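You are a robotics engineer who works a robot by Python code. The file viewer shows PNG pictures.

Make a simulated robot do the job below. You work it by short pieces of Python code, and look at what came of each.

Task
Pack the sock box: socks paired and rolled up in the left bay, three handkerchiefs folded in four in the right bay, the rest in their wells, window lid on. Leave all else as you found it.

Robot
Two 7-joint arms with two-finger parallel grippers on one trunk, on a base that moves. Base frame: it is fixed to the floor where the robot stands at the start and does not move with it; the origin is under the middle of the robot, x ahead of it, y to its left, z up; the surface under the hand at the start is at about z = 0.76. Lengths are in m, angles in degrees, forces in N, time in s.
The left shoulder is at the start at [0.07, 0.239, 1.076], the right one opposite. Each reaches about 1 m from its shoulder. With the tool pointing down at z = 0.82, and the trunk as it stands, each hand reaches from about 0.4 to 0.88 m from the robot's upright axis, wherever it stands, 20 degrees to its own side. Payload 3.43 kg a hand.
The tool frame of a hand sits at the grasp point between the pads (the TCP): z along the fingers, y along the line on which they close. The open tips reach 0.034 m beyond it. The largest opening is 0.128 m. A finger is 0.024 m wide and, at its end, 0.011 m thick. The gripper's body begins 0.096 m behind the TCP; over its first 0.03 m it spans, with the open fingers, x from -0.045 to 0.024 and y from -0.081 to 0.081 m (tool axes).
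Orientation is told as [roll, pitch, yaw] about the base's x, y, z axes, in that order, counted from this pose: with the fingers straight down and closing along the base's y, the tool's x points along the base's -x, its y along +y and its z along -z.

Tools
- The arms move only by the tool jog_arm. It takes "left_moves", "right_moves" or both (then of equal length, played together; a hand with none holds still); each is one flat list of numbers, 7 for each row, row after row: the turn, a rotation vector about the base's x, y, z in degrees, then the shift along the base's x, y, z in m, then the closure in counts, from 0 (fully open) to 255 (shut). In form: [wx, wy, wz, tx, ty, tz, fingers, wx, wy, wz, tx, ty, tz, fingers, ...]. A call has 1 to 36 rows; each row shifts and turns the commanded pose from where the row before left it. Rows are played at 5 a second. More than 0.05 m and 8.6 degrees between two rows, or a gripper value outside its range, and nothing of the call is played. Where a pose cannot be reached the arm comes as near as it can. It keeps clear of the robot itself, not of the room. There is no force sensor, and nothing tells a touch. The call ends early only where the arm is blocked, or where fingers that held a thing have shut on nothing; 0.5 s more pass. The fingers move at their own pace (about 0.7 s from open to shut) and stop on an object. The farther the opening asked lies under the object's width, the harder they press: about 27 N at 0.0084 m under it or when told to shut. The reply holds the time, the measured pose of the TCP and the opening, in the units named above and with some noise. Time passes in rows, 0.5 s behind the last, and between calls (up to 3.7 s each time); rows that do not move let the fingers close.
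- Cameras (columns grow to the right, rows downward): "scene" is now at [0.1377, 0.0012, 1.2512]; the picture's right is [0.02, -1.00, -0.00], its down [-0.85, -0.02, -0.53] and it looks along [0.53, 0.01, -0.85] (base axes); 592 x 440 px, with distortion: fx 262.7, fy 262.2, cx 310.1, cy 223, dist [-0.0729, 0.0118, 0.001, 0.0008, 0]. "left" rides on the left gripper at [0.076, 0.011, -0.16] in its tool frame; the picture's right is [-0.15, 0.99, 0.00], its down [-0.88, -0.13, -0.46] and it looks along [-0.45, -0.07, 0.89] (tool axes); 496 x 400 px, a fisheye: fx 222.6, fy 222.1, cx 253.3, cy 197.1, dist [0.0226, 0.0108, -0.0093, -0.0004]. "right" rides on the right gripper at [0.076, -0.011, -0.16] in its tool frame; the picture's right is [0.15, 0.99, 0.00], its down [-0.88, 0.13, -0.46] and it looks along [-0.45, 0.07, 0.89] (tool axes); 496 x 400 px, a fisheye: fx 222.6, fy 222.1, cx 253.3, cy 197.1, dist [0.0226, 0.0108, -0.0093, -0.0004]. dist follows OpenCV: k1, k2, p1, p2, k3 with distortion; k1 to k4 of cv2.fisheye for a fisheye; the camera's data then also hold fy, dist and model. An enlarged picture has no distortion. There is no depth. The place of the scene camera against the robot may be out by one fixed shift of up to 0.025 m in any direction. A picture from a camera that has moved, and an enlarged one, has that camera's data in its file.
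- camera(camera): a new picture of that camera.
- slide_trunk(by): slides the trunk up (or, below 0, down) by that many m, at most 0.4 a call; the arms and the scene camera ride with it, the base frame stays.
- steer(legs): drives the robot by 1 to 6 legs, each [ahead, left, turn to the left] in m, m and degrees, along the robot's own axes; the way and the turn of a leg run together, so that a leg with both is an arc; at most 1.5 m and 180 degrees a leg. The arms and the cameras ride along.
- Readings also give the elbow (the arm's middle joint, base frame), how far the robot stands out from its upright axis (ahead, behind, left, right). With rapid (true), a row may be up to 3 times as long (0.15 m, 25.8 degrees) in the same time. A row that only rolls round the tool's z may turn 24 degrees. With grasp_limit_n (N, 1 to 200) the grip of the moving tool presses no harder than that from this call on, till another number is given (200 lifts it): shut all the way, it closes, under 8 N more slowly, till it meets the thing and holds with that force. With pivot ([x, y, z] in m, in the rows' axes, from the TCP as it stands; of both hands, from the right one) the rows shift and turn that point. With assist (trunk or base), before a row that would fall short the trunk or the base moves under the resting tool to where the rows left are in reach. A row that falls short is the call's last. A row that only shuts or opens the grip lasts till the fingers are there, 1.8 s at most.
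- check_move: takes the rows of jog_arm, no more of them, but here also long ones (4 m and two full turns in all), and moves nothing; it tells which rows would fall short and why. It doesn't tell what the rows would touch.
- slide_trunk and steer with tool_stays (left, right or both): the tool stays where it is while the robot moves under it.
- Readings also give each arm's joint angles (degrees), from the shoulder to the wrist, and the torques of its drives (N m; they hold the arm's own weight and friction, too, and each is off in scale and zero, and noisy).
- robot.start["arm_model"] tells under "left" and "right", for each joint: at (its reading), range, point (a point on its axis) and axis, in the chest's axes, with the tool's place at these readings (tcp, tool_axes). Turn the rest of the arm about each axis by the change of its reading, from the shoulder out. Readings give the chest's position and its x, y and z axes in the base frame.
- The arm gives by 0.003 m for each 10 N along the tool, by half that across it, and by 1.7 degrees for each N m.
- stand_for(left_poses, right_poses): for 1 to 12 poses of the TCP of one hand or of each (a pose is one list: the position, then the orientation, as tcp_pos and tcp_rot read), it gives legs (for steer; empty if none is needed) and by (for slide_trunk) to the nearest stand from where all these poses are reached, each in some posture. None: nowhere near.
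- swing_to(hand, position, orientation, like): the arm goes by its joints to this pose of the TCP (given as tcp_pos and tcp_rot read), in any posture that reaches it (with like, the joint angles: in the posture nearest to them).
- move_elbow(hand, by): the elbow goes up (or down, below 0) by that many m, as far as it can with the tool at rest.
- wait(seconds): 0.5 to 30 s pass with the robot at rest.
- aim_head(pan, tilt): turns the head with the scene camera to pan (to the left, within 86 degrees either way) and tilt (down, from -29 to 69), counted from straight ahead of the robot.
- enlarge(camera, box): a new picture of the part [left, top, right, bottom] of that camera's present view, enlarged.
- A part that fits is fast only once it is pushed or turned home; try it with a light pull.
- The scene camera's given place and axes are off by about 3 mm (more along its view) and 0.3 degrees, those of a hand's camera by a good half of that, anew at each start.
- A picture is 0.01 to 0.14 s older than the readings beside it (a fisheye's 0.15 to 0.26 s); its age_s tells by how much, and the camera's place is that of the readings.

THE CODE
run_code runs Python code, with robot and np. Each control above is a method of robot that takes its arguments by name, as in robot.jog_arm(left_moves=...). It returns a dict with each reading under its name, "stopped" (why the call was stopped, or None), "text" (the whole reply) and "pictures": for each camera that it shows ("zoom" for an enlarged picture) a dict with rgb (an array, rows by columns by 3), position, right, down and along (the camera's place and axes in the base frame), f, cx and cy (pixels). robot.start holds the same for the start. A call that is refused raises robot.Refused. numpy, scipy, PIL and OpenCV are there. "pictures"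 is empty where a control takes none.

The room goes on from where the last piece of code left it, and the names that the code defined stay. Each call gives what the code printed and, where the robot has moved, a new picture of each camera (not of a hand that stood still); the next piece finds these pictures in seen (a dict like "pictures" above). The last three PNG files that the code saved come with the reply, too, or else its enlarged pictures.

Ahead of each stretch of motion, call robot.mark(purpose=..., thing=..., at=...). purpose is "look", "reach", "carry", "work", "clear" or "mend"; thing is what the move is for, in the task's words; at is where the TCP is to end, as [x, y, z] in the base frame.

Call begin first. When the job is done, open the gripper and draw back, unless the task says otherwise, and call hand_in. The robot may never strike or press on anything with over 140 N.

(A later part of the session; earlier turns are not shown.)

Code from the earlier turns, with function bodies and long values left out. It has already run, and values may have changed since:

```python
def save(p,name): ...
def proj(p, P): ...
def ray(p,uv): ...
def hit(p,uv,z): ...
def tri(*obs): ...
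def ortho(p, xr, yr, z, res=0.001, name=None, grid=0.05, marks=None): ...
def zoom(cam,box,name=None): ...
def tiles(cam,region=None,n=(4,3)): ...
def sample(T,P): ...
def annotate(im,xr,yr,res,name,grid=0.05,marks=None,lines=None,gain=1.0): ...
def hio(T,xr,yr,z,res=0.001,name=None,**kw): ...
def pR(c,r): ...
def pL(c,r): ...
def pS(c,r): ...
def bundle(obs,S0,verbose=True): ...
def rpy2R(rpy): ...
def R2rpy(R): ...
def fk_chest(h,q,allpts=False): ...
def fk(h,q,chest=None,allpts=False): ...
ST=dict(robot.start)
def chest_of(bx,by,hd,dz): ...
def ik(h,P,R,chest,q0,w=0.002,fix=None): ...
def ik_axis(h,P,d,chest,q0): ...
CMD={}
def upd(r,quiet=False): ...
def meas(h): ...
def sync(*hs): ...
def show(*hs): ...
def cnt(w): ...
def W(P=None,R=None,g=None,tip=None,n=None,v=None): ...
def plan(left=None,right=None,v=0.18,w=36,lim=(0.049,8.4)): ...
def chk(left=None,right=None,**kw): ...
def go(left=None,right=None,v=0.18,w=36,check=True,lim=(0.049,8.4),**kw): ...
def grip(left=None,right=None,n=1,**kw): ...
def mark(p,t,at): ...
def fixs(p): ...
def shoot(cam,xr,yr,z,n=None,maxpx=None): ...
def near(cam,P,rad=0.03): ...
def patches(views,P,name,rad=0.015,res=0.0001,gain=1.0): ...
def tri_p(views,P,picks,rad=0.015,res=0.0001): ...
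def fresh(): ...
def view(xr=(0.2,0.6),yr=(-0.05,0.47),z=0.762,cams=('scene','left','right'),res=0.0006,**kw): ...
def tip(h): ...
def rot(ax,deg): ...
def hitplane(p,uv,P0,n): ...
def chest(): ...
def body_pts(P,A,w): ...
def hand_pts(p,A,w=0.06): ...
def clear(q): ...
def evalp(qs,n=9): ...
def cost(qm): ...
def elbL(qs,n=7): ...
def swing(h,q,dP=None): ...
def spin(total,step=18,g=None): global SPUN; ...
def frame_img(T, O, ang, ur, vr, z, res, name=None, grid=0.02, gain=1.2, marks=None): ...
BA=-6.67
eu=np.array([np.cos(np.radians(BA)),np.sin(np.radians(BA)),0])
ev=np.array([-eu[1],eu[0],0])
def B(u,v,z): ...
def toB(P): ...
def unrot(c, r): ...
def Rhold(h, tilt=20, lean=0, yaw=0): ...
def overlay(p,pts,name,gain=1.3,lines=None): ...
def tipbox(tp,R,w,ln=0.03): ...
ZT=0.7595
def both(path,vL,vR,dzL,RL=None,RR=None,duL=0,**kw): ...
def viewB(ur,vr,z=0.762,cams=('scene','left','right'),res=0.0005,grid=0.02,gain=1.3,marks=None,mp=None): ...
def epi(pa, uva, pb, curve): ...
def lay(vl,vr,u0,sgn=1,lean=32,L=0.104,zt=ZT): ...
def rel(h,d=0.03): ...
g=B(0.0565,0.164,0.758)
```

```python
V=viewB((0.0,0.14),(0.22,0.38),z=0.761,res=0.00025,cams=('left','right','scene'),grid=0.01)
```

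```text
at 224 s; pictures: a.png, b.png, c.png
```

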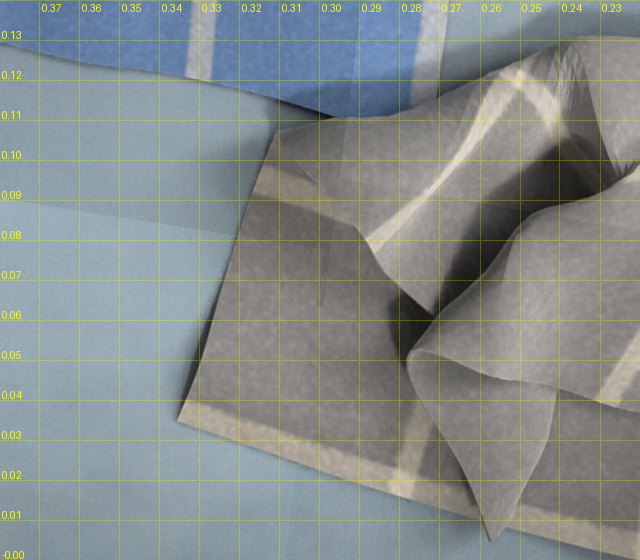

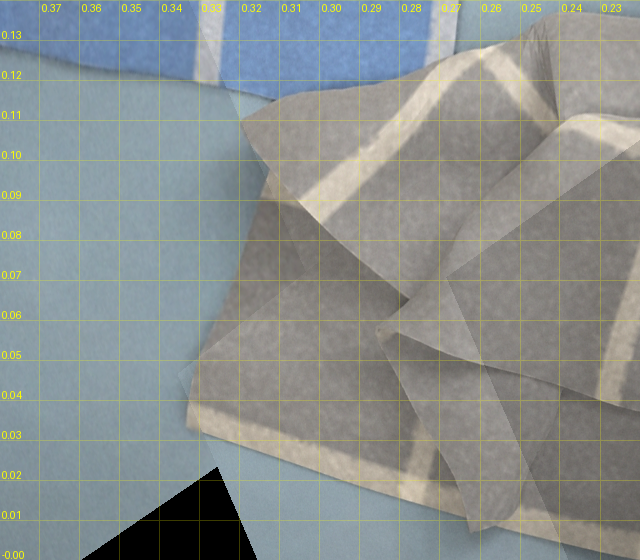

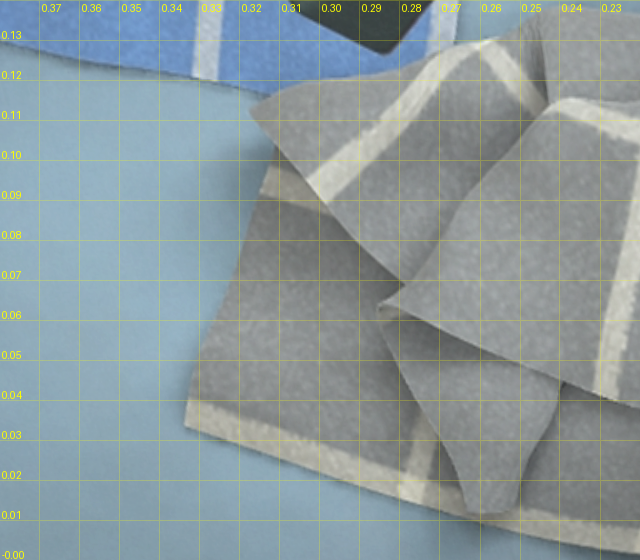

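```python
g=B(0.0588,0.3169,0.758); Rg=Rhold('left',0,0,-19)
go(left=[W(tip=g+[0,0,0.035]+0.005*ev,R=Rg,g=0.036),W(tip=g,n=3)],right=[W(R=Rhold('right',14,0,5)),W(n=3)]); show()
zoom('left',[190,110,310,230],'a.png')
grip(left=0); show('left')
zoom('left',[190,110,310,230],'b.png');
```

```text
8 rows: every row is in reach
left tcp [0.489, 0.2598, 0.7952] rot [0.0, -0.2, 64.4] err mm [1.  0.2 3.2] w 0.036 q [53.9, 47.2, -86.3, 103.0, 60.0, -73.9, 130.3] tau [18.21, 4.01, 5.36, 2.88, 0.31, 0.41, -0.11]
right tcp [0.444, 0.0805, 0.8268] rot [0.0, 13.9, -91.5] err mm [-0.6 -0.1 -0.2] w 0.0018 q [54.8, 11.9, -86.2, 94.6, -121.5, 75.3, -13.5] tau [26.13, -0.23, 11.84, 6.36, 0.17, -0.59, -0.21]
t 226.9 chest [-0.0503, 0.0466, 1.3264] base [-0.0557, 0.0444, -6.5]
left tcp [0.489, 0.2596, 0.7952] rot [-0.2, 0.2, 64.4] err mm [ 1.  -0.   3.2] w 0.002 q [53.7, 47.4, -86.1, 103.1, 60.2, -73.4, 130.0] tau [17.08, 4.25, 4.07, 2.33, 0.47, -0.05, -0.09]
t 228.0 chest [-0.0502, 0.0463, 1.3264] base [-0.0557, 0.0443, -6.5]
at 228 s; pictures: scene, right, left, a.png, b.png
```

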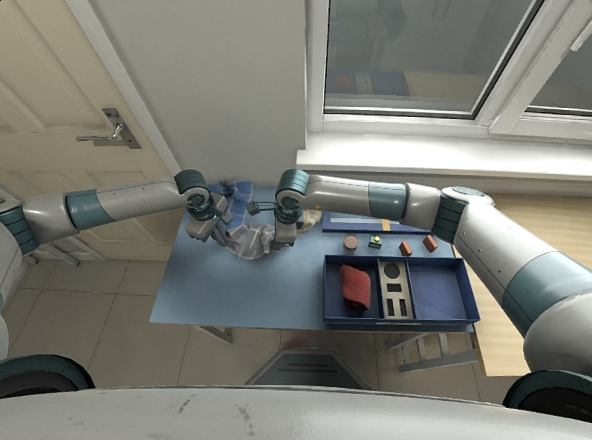

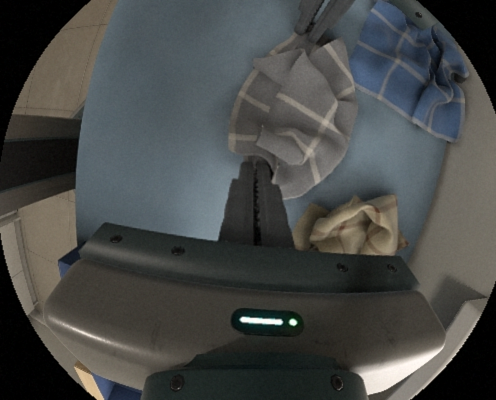

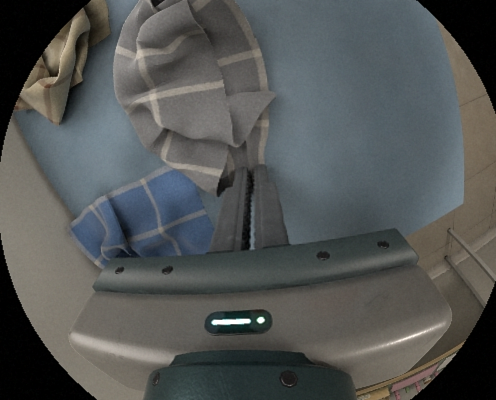

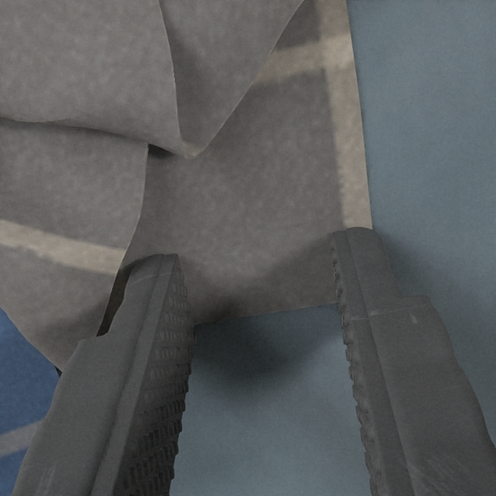

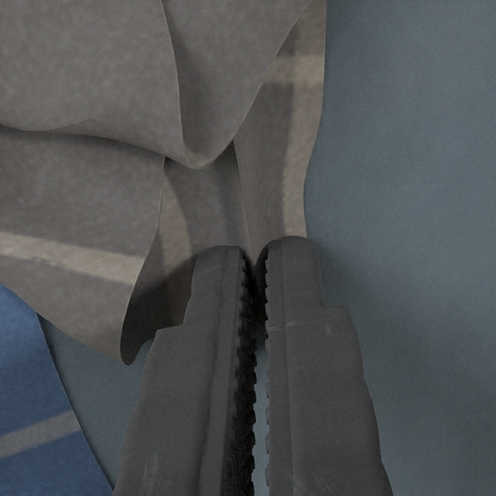

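```python
go(left=[W(tip=B(0.04,0.335,0.84),R=Rhold('left',4,0,-8)),W(tip=B(0.06,0.35,0.985),R=Rhold('left',6))],
   right=[W(tip=B(0.035,0.13,0.85),R=Rhold('right',10,0,3)),W(tip=B(0.06,0.13,0.985),R=Rhold('right',6))],v=0.15); show()
zoom('scene',[170,150,330,280],'a.png'); zoom('left',[150,0,350,220],'b.png'); zoom('right',[150,10,350,210],'c.png');
```

```text
8 rows: every row is in reach
left tcp [0.494, 0.2964, 1.0195] rot [0.1, 6.0, 83.3] err mm [0.5 0.5 0.7] w 0.002 q [69.1, 60.1, -74.4, 117.8, 82.8, -87.4, 145.9] tau [20.69, 3.1, 9.19, 1.99, 0.32, 0.16, -0.09]
right tcp [0.4668, 0.0701, 1.019] rot [-0.1, 5.7, -96.5] err mm [-0.3 -0.2  0.2] w 0.0018 q [70.6, 8.7, -77.4, 102.2, -107.3, 97.0, -0.5] tau [29.77, 0.68, 13.44, 4.25, 0.06, -0.25, -0.2]
t 230.4 chest [-0.0492, 0.0472, 1.3265] base [-0.0557, 0.0444, -6.5]
at 231 s; pictures: scene, right, left, a.png, b.png, c.png
```

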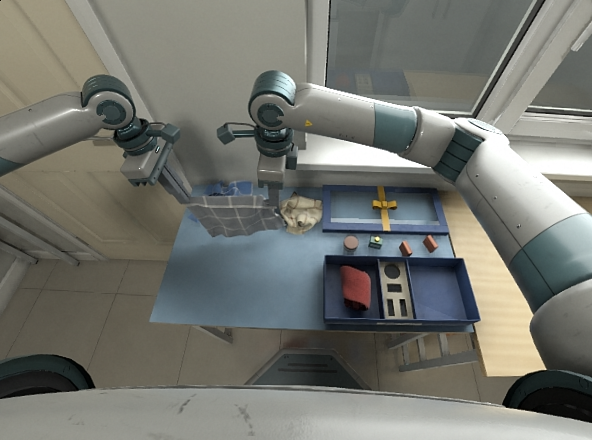

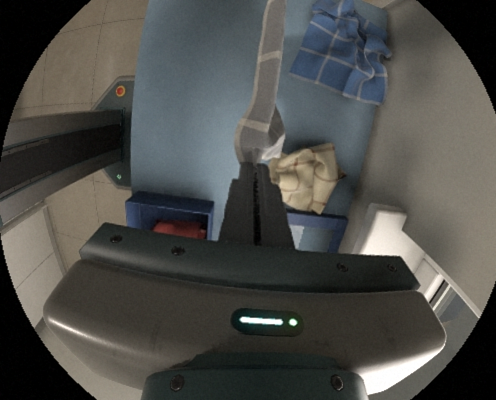

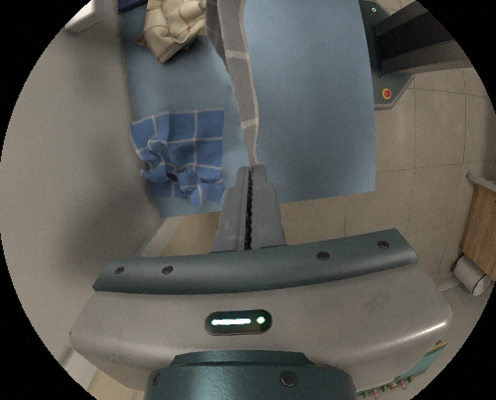

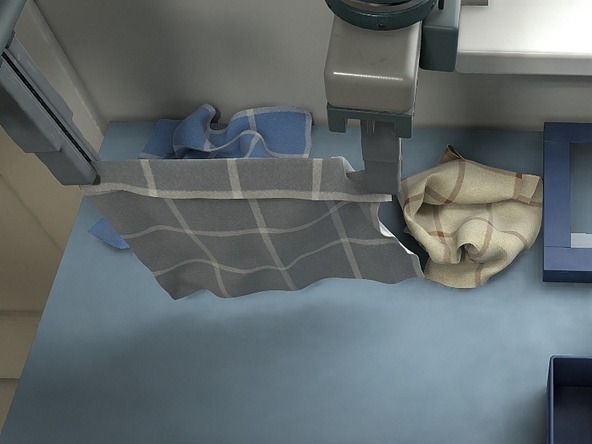

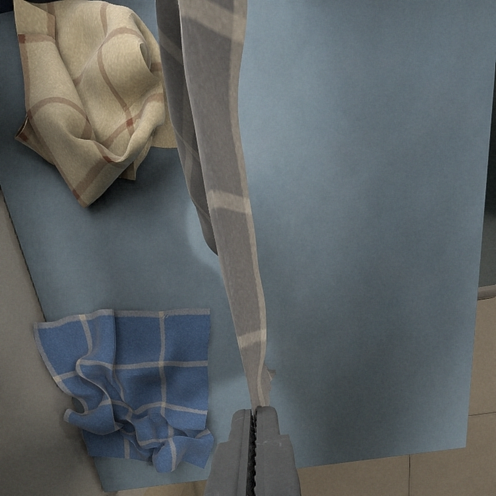

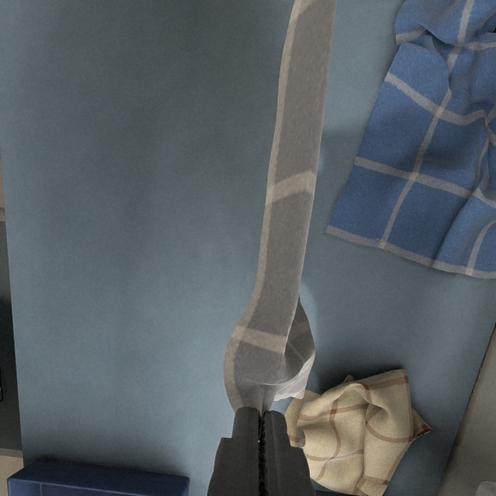

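```python
def layflat(vl,vr,u0=0.06,Ll=0.196,Lr=0.196,uend=-0.122):
    def P(L,v,du): return [W(tip=B(u0-0.002,v,ZT+L+0.004)),W(tip=B(u0-0.025,v,ZT+L-0.025)),W(tip=B(uend+0.03+du,v,ZT+0.036)),W(tip=B(uend+du,v,ZT+0.012))]
    go(left=P(Ll,vl,0.196-Ll),right=P(Lr,vr,0.196-Lr),v=0.14)
    tl,tr=toB(tip('left')),toB(tip('right')); um=uend+0.077
    go(left=[W(tip=B(tl[0]-0.008,vl,0.775),g=0.036,n=3),W(tip=B(tl[0],vl+0.005,0.81),n=2),W(tip=B(um,vl+0.012,0.83),R=Rhold('left',3),n=3)],
       right=[W(tip=B(tr[0]-0.008,vr,0.775),g=0.036,n=3),W(tip=B(tr[0],vr-0.005,0.81),n=2),W(tip=B(um,vr,0.83),R=Rhold('right',3),n=3)]); show()
mark('mend','grey handkerchief (lay it flat)',B(-0.12,0.35,0.805))
layflat(0.35,0.13)
V=viewB((-0.19,0.11),(0.08,0.44),res=0.0005)
```

```text
12 rows: every row is in reach
8 rows: every row is in reach
left tcp [0.3916, 0.3195, 0.8635] rot [0.0, 3.0, 83.3] err mm [ 1.2  1.3 -0.5] w 0.0362 q [50.6, 64.1, -82.7, 125.3, 60.6, -74.5, 153.0] tau [14.89, 7.53, 7.31, 4.7, 0.13, 0.14, -0.03]
right tcp [0.3624, 0.0833, 0.8643] rot [-0.1, 2.9, -96.6] err mm [-0.6 -1.   0.3] w 0.0358 q [56.7, 8.0, -90.4, 107.6, -123.5, 91.9, 8.3] tau [24.21, -0.23, 11.99, 6.31, 0.12, -0.14, -0.2]
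t 237.4 chest [-0.05, 0.0474, 1.3262] base [-0.0557, 0.0444, -6.5]
at 237 s; pictures: scene, right, left, a.png, b.png, c.png
```

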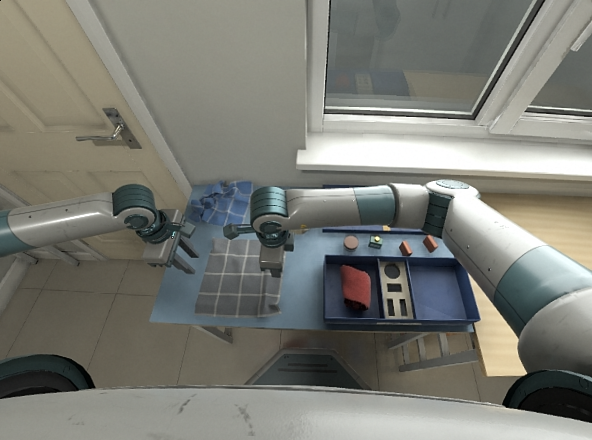

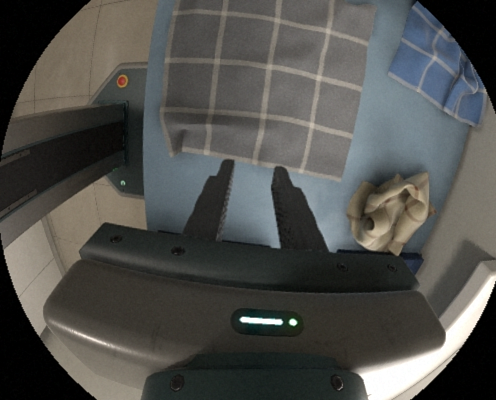

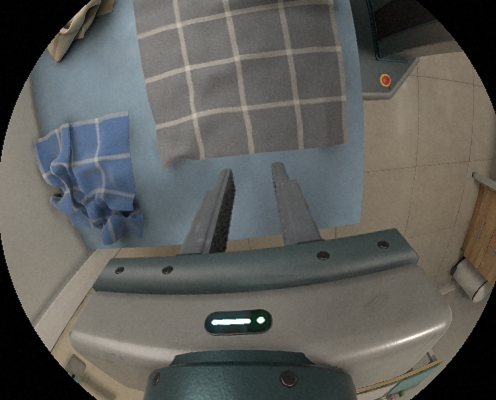

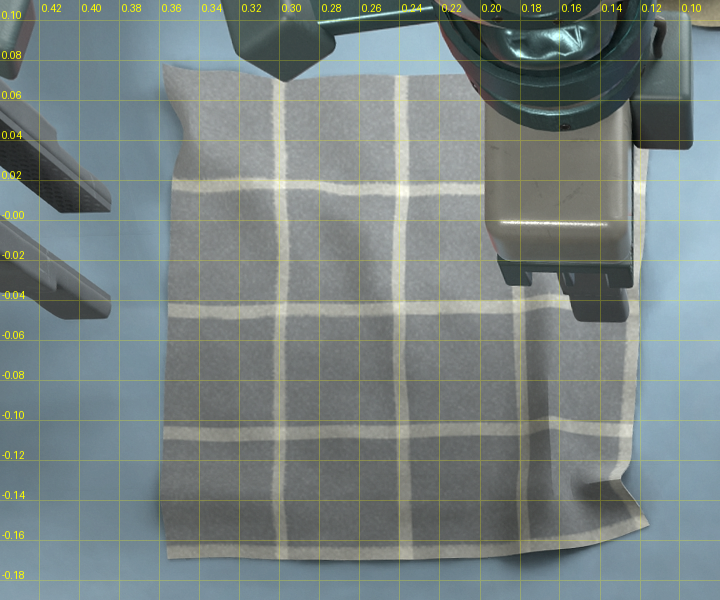

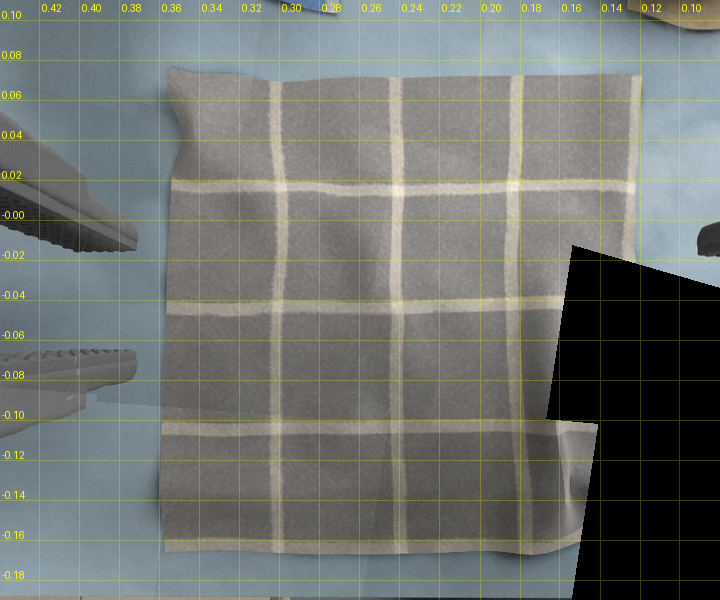

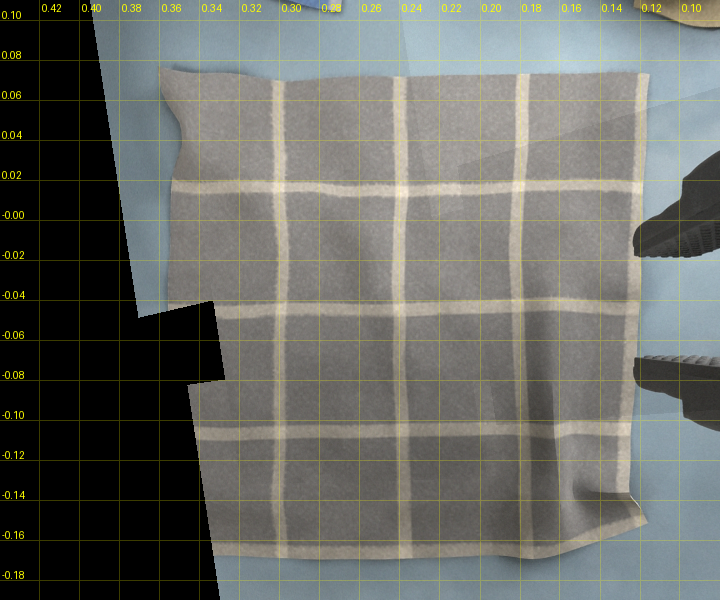

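```python
def midpinch(ul,vl,ur,vr,yl=0,yr=0,what='grey handkerchief'):
    gl=B(ul,vl,0.758); gr=B(ur,vr,0.758)
    mark('reach',what+' (middle line)',gl+[0,0,0.034])
    go(left=[W(tip=gl+[0,0,0.02],R=Rhold('left',2,0,yl),g=0.036),W(tip=gl,n=3)],right=[W(tip=gr+[0,0,0.02],R=Rhold('right',2,0,yr),g=0.036),W(tip=gr,n=3)])
    zoom('left',[190,110,310,230],'a.png'); zoom('right',[195,110,315,230],'b.png')
    mark('work',what+' (first fold)',B(0.03,0.35,0.93))
    grip(left=0,right=0); show()
    return ST['left_gripper_width']>0.001 and ST['right_gripper_width']>0.001
ok=midpinch(-0.048,0.340,-0.0465,0.137)
if ok:
    go(left=[W(tip=B(-0.055,0.3415,0.81),R=Rhold('left',4)),W(tip=B(-0.078,0.342,0.88),R=Rhold('left',6))],
       right=[W(tip=B(-0.054,0.1355,0.81),R=Rhold('right',4)),W(tip=B(-0.078,0.135,0.88),R=Rhold('right',6))],v=0.11)
zoom('scene',[175,230,305,325],'c.png');
```

```text
5 rows: every row is in reach
left tcp [0.3858, 0.2963, 0.7955] rot [0.0, 1.8, 83.4] err mm [1.  0.1 3.5] w 0.0022 q [45.9, 57.6, -85.9, 119.0, 52.9, -71.6, 155.9] tau [13.61, 6.59, 3.68, 3.58, 0.15, 0.44, -0.08]
right tcp [0.3615, 0.092, 0.795] rot [0.1, 1.8, -96.9] err mm [-0.9  0.   3. ] w 0.002 q [52.4, 6.1, -94.4, 98.9, -128.6, 86.4, 5.4] tau [20.84, -0.44, 8.61, 5.42, 0.13, -0.33, -0.19]
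t 243.9 chest [-0.0514, 0.0469, 1.3261] base [-0.0557, 0.0444, -6.5]
7 rows: every row is in reach
at 246 s; pictures: scene, right, left, a.png, b.png, c.png
```

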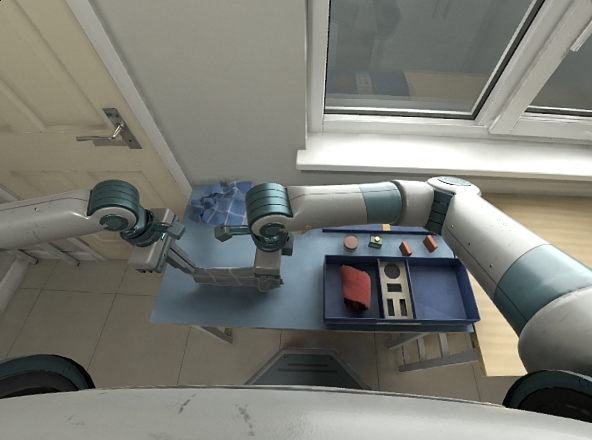

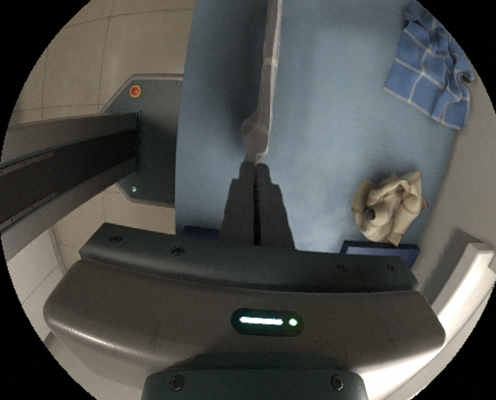

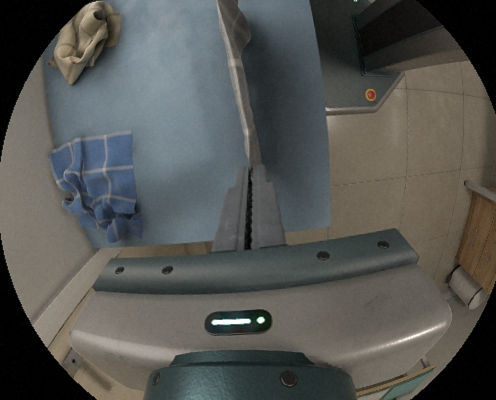

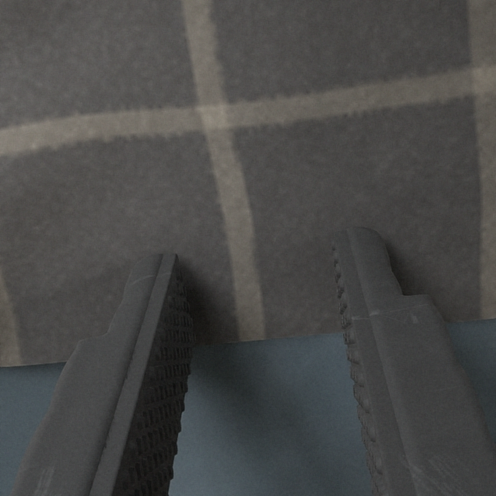

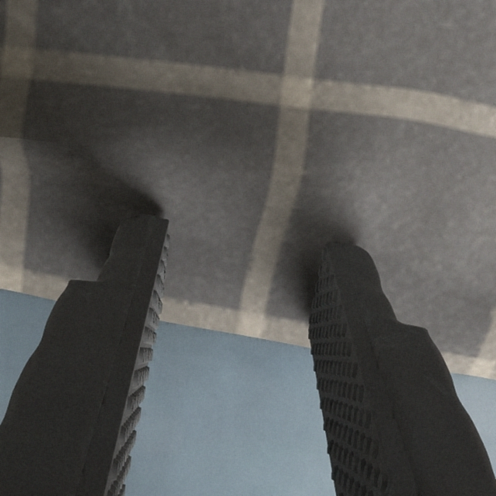

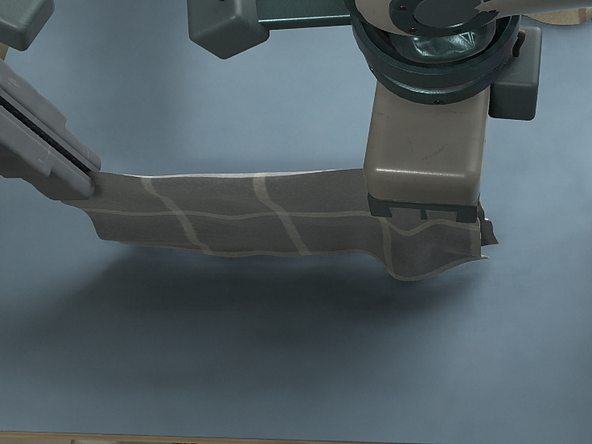

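```python
def layhalf(vl,vr,what='grey handkerchief'):
    l,r=lay(vl,vr,-0.082)
    go(left=l,right=r,v=0.12)
    mark('clear',what,B(0.06,0.39,0.88))
    go(left=rel('left')+[W(tip=B(0.07,0.41,0.86),R=Rhold('left',12,10))],right=rel('right')+[W(tip=B(0.045,0.18,0.84),R=Rhold('right',0,10,35),g=0.045)],w=42); show()
layhalf(0.342,0.135)
V=viewB((-0.13,0.07),(0.08,0.40),res=0.0004,cams=('scene','left','right'))
```

```text
10 rows: every row is in reach
10 rows: every row is in reach
left tcp [0.5171, 0.3584, 0.8925] rot [10.7, 11.8, 85.5] err mm [ 0.6  1.3 -0.3] w 0.0204 q [59.1, 58.6, -77.2, 94.7, 88.9, -79.2, 123.7] tau [21.39, 6.96, 8.19, 2.93, 0.56, 0.04, -0.01]
right tcp [0.4628, 0.1282, 0.8735] rot [-10.1, -0.2, -61.9] err mm [-0.8  0.1  0. ] w 0.0452 q [65.3, -5.7, -90.7, 74.4, -107.2, 92.1, -43.4] tau [28.78, -1.2, 11.85, 5.2, 0.19, 0.23, -0.17]
t 253.2 chest [-0.0491, 0.048, 1.3268] base [-0.0557, 0.0444, -6.5]
at 253 s; pictures: scene, right, left, a.png, b.png, c.png
```

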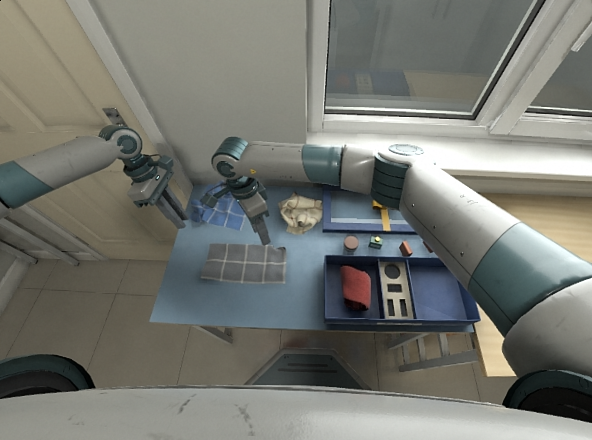

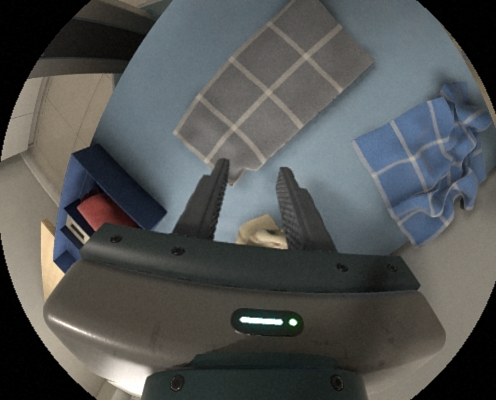

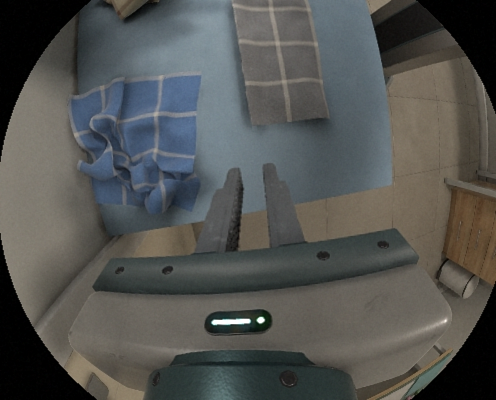

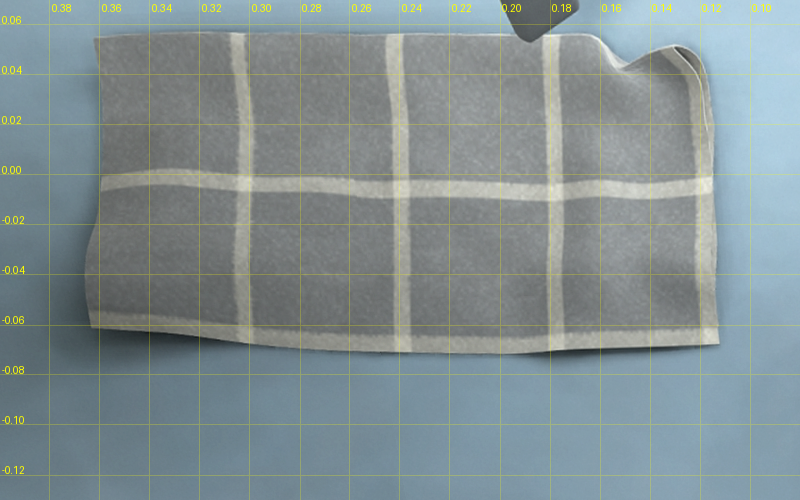

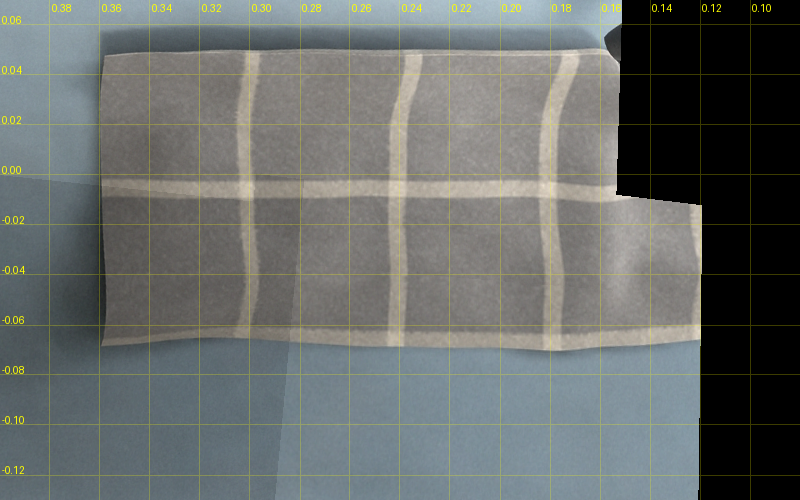

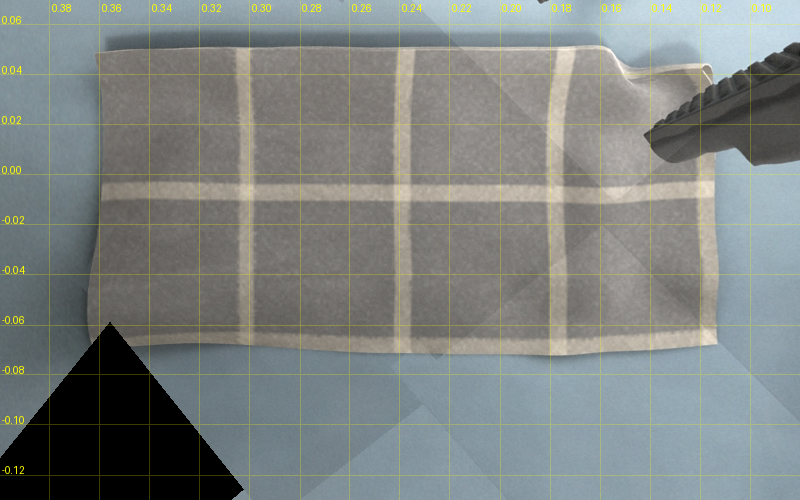

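```python
Rq=rpy2R([0,0,BA])
g=B(0.044,0.2365,0.7592)
mark('reach','grey handkerchief (cross line)',g+[0,0,0.034])
go(right=[W(tip=g+[0,0,0.035],R=Rq,g=0.054),W(tip=g,n=3)],w=42); show('right')
zoom('right',[130,20,380,220],'a.png')
mark('work','grey handkerchief (second fold)',g+[0,0,0.034])
grip(right=0); show('right')
zoom('right',[130,20,380,220],'b.png'); zoom('left',[200,0,360,140],'c.png');
```

```text
10 rows: every row is in reach
right tcp [0.4627, 0.1811, 0.7951] rot [-0.2, -0.1, -6.7] err mm [-1.3 -0.4  1.9] w 0.0542 q [62.4, -10.8, -101.0, 68.1, -114.1, 75.7, -95.0] tau [25.36, -2.21, 10.41, 4.46, 0.11, -0.21, -0.19]
t 255.8 chest [-0.0495, 0.048, 1.327] base [-0.0557, 0.0444, -6.5]
right tcp [0.4626, 0.1812, 0.795] rot [0.0, 0.2, -6.6] err mm [-1.4 -0.3  1.8] w 0.0056 q [62.4, -10.7, -100.9, 68.1, -113.9, 75.6, -95.3] tau [25.68, -1.9, 9.74, 4.01, 0.12, 0.22, -0.21]
t 261.0 chest [-0.0495, 0.0482, 1.3269] base [-0.0557, 0.0444, -6.5]
at 261 s; pictures: scene, right, a.png, b.png, c.png
```

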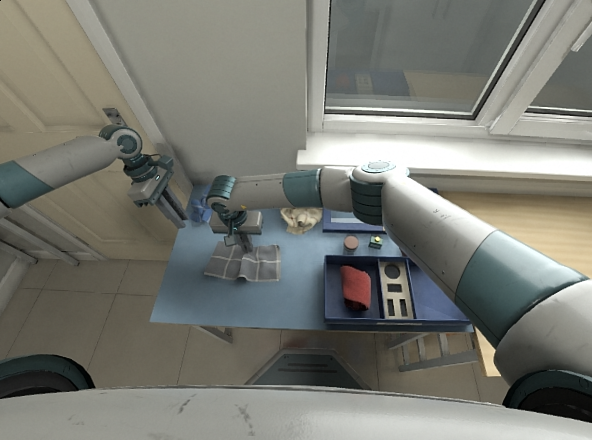

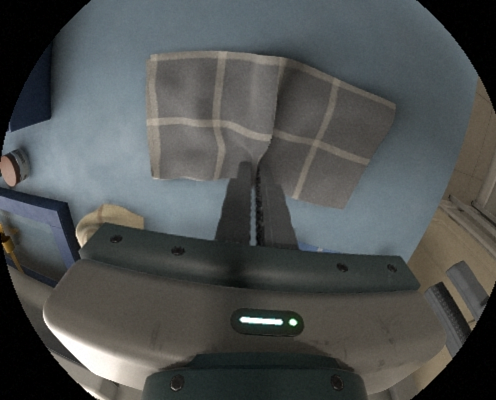

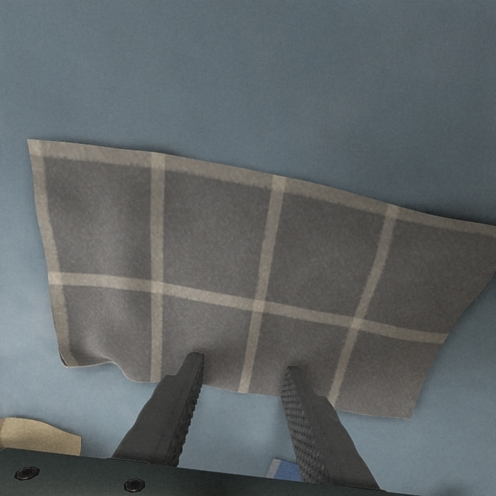

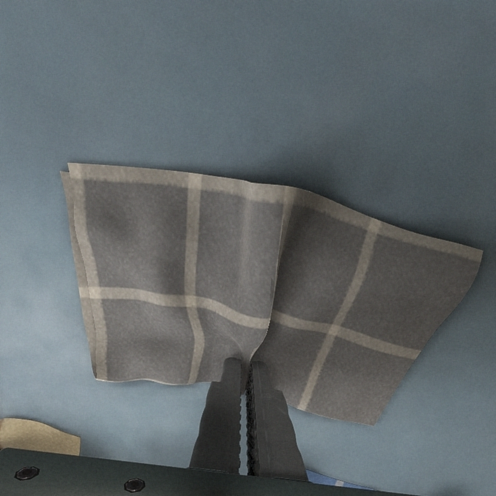

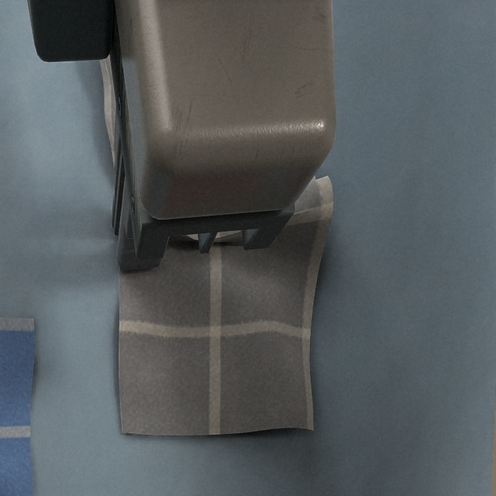

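```python
go(right=[W(tip=B(0.044,0.2375,0.7655),g=0.03,n=3),W(tip=B(-0.008,0.2395,0.7655),g=0.036,n=4)]); show('right')
zoom('right',[130,60,380,240],'a.png'); zoom('right',[205,100,305,200],'b.png'); zoom('scene',[195,235,295,300],'c.png');
```

```text
7 rows: every row is in reach
right tcp [0.4118, 0.1896, 0.8001] rot [-0.2, -0.1, -6.6] err mm [-0.9 -0.9  0.6] w 0.0344 q [61.2, -9.9, -101.8, 77.5, -117.2, 78.6, -86.6] tau [25.31, -2.3, 12.01, 5.34, 0.19, 0.14, -0.16]
t 262.9 chest [-0.0494, 0.0483, 1.3265] base [-0.0557, 0.0444, -6.5]
at 263 s; pictures: scene, right, a.png, b.png, c.png
```

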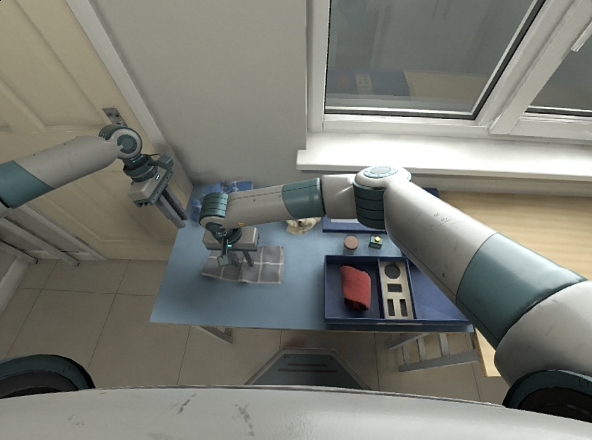

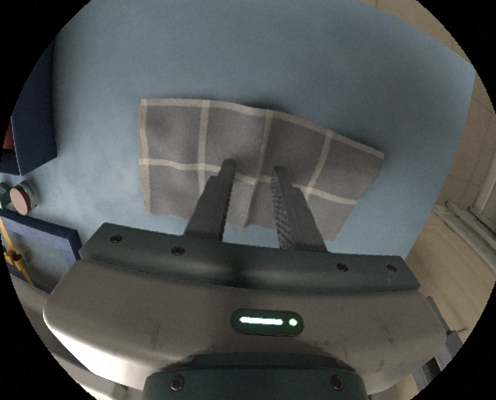

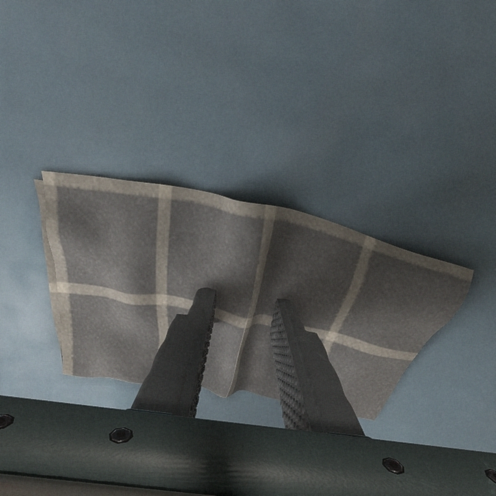

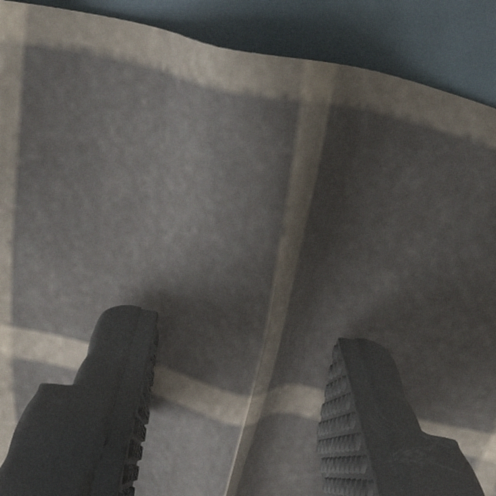

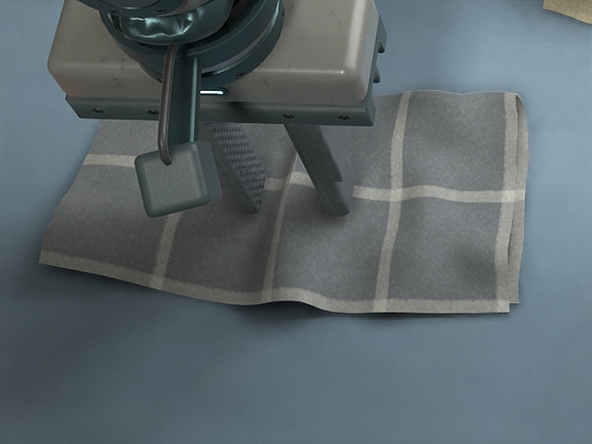

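```python
go(right=[W(tip=B(-0.008,0.2385,0.7625),n=1)],check=False)
grip(right=0); show('right')
zoom('right',[130,60,380,240],'a.png'); zoom('right',[205,100,305,200],'b.png'); zoom('scene',[195,235,295,300],'c.png');
```

```text
right tcp [0.4113, 0.1889, 0.7969] rot [0.2, 0.2, -6.6] err mm [-1.3 -0.6  0.4] w 0.0028 q [60.9, -9.6, -101.9, 77.4, -117.2, 78.0, -87.0] tau [25.49, -2.93, 11.82, 5.01, 0.15, -0.02, -0.19]
t 264.9 chest [-0.0493, 0.0482, 1.3265] base [-0.0557, 0.0444, -6.5]
at 265 s; pictures: scene, right, a.png, b.png, c.png
```

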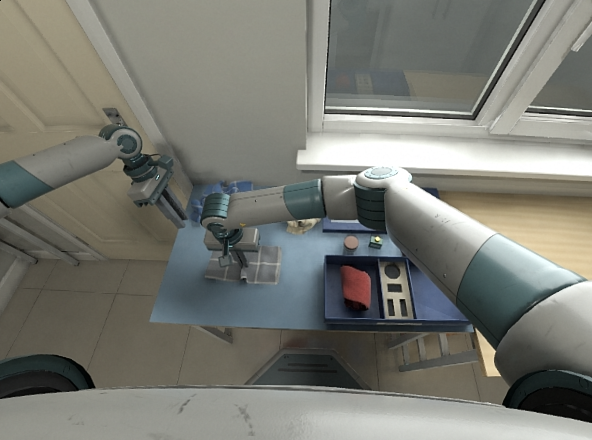

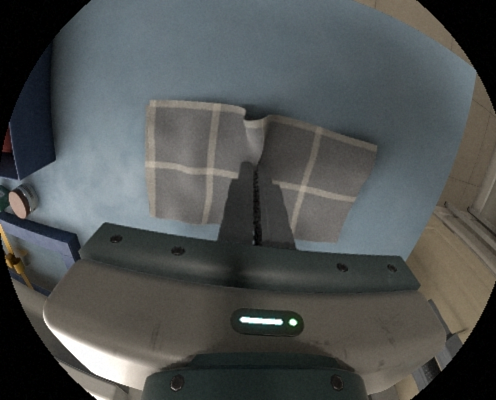

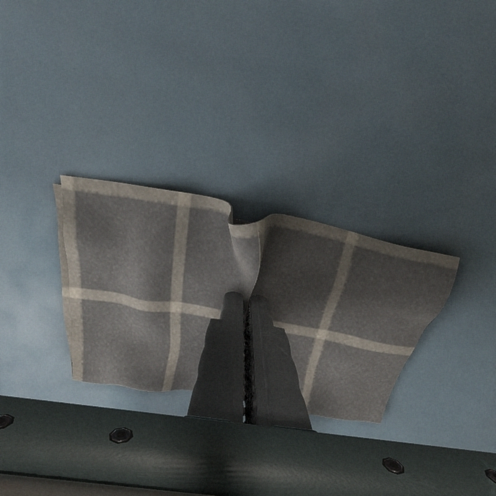

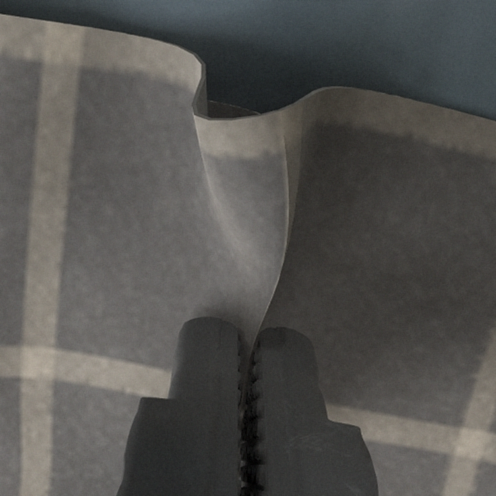

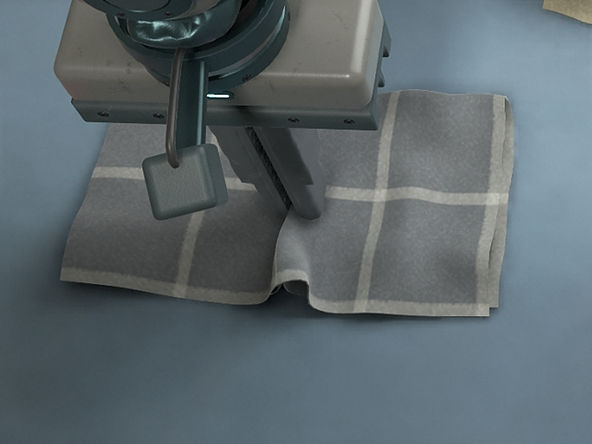

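```python
go(right=[W(tip=B(-0.008,0.2385,0.79),n=3)]); show('right')
zoom('right',[150,70,360,240],'a.png'); zoom('scene',[205,240,285,295],'b.png'); zoom('left',[210,0,350,130],'c.png');
```

```text
3 rows: every row is in reach
right tcp [0.4113, 0.1885, 0.8246] rot [0.2, 0.1, -6.6] err mm [-1.3 -1.   0.6] w 0.0028 q [63.1, -9.1, -100.6, 80.7, -115.7, 80.2, -85.4] tau [26.8, -2.06, 12.77, 5.34, 0.19, 0.08, -0.17]
t 266.0 chest [-0.0493, 0.0482, 1.3265] base [-0.0557, 0.0444, -6.5]
at 266 s; pictures: scene, right, a.png, b.png, c.png
```

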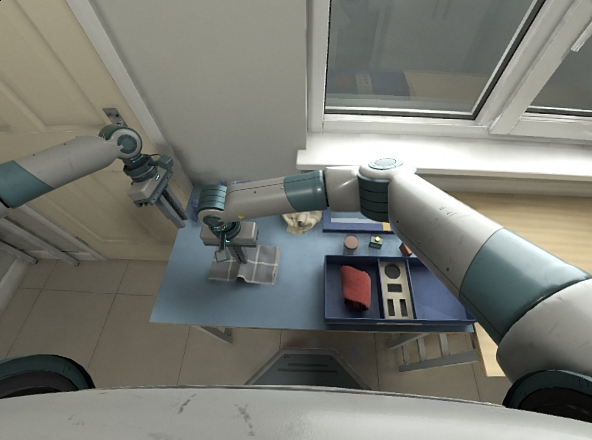

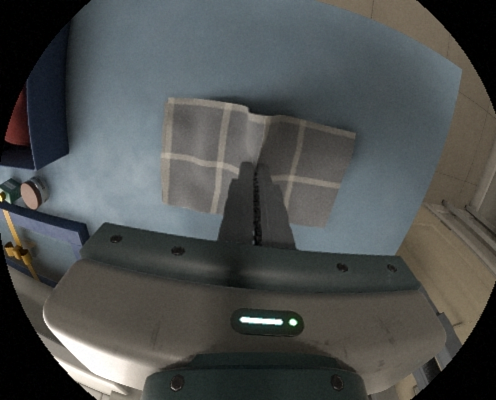

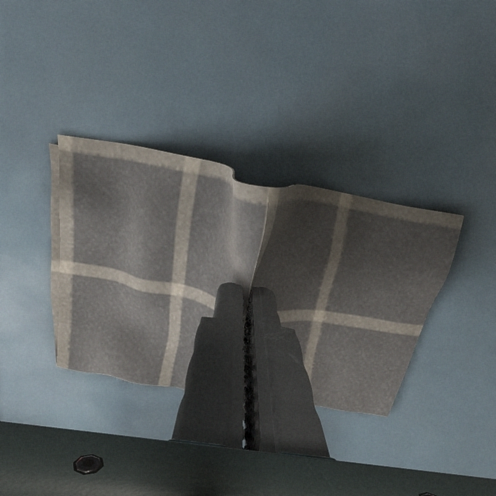

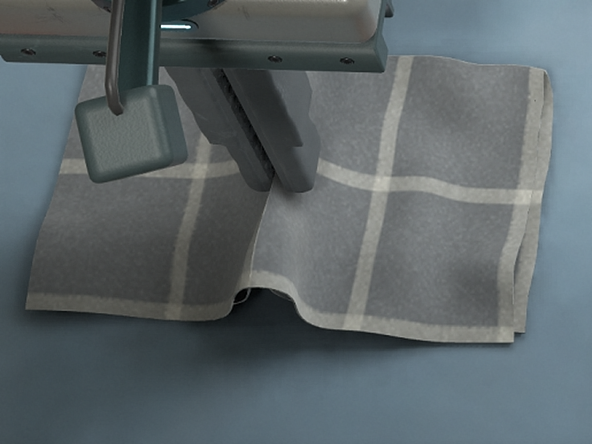

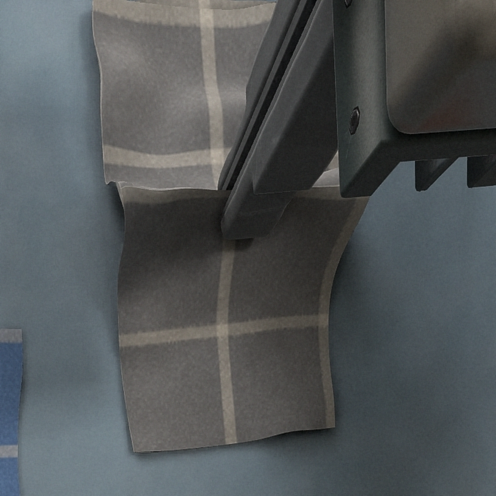

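```python
go(right=[W(tip=B(-0.008,0.2385,0.865)),W(tip=B(-0.02,0.21,0.935))],v=0.1); show('right')
zoom('right',[170,70,340,230],'a.png'); zoom('scene',[195,215,285,295],'b.png'); zoom('left',[200,0,400,130],'c.png');
```

```text
8 rows: every row is in reach
right tcp [0.3966, 0.162, 0.9692] rot [-0.2, 0.1, -6.6] err mm [-0.7 -0.6  0.2] w 0.0028 q [73.6, -4.9, -91.8, 98.2, -106.3, 92.0, -76.8] tau [28.06, -0.37, 14.14, 3.83, 0.17, 0.11, -0.22]
t 268.1 chest [-0.0492, 0.048, 1.326] base [-0.0557, 0.0444, -6.5]
at 269 s; pictures: scene, right, a.png, b.png, c.png
```

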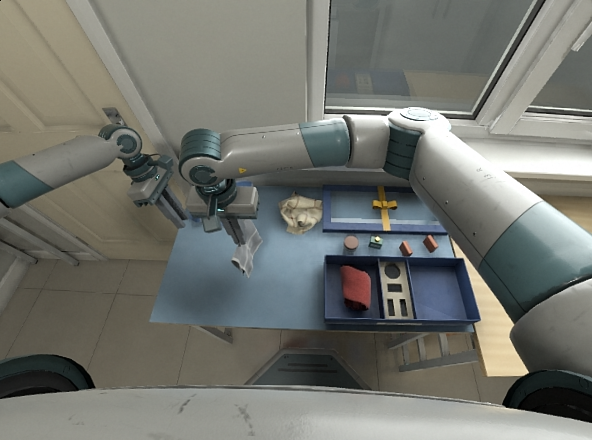

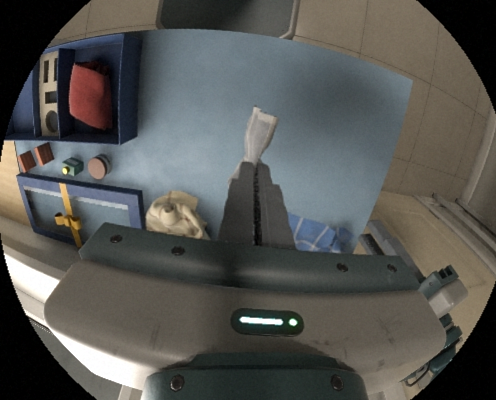

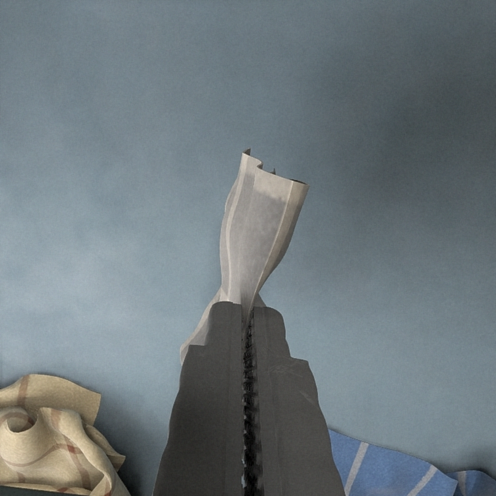

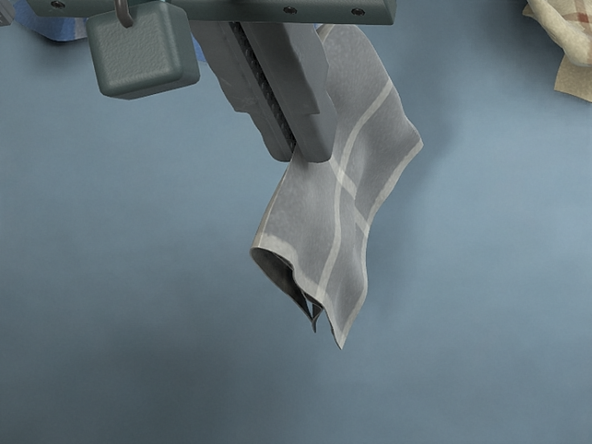

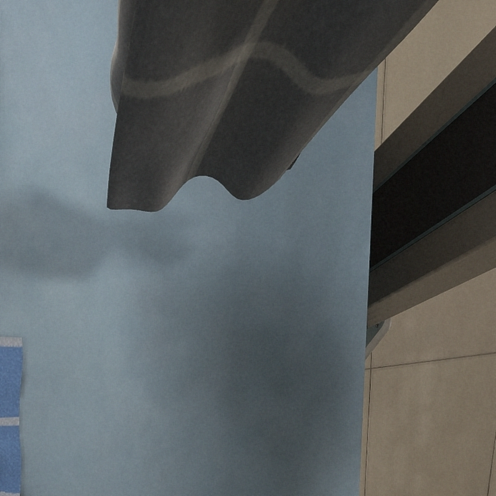

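```python
show('left'); show('right')
print(CMD)
```

```text
left tcp [0.5172, 0.3582, 0.8933] rot [10.7, 11.9, 85.5] err mm [0.7 1.1 0.5] w 0.0204 q [59.2, 58.7, -77.1, 94.7, 89.0, -79.3, 123.7] tau [20.82, 6.85, 8.79, 1.6, 0.53, 0.1, -0.02]
t 268.1 chest [-0.0492, 0.048, 1.326] base [-0.0557, 0.0444, -6.5]
right tcp [0.3966, 0.162, 0.9692] rot [-0.2, 0.1, -6.6] err mm [-0.7 -0.6  0.2] w 0.0028 q [73.6, -4.9, -91.8, 98.2, -106.3, 92.0, -76.8] tau [28.06, -0.37, 14.14, 3.83, 0.17, 0.11, -0.22]
t 268.1 chest [-0.0492, 0.048, 1.326] base [-0.0557, 0.0444, -6.5]
{'left': (array([0.517, 0.357, 0.893]), array([[-0.078, -0.978, -0.193],
       [-0.976,  0.114, -0.187],
       [ 0.205,  0.174, -0.963]])), 'right': (array([0.397, 0.163, 0.969]), array([[-0.993,  0.116,  0.   ],
       [ 0.116,  0.993,  0.   ],
       [ 0.   ,  0.   , -1.   ]]))}
at 269 s; pictures: none, as the robot has not moved
```

```python
p=robot.camera(camera='scene')['pictures']['scene']
from PIL import Image
Image.fromarray(p['rgb']).resize((1184,880),Image.LANCZOS).save('a.png')
p=robot.camera(camera='left')['pictures']['left']
Image.fromarray(p['rgb']).resize((992,800),Image.LANCZOS).save('b.png')
p=robot.camera(camera='right')['pictures']['right']
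Image.fromarray(p['rgb']).resize((992,800),Image.LANCZOS).save('c.png')
```

```text
at 269 s; pictures: a.png, b.png, c.png
```

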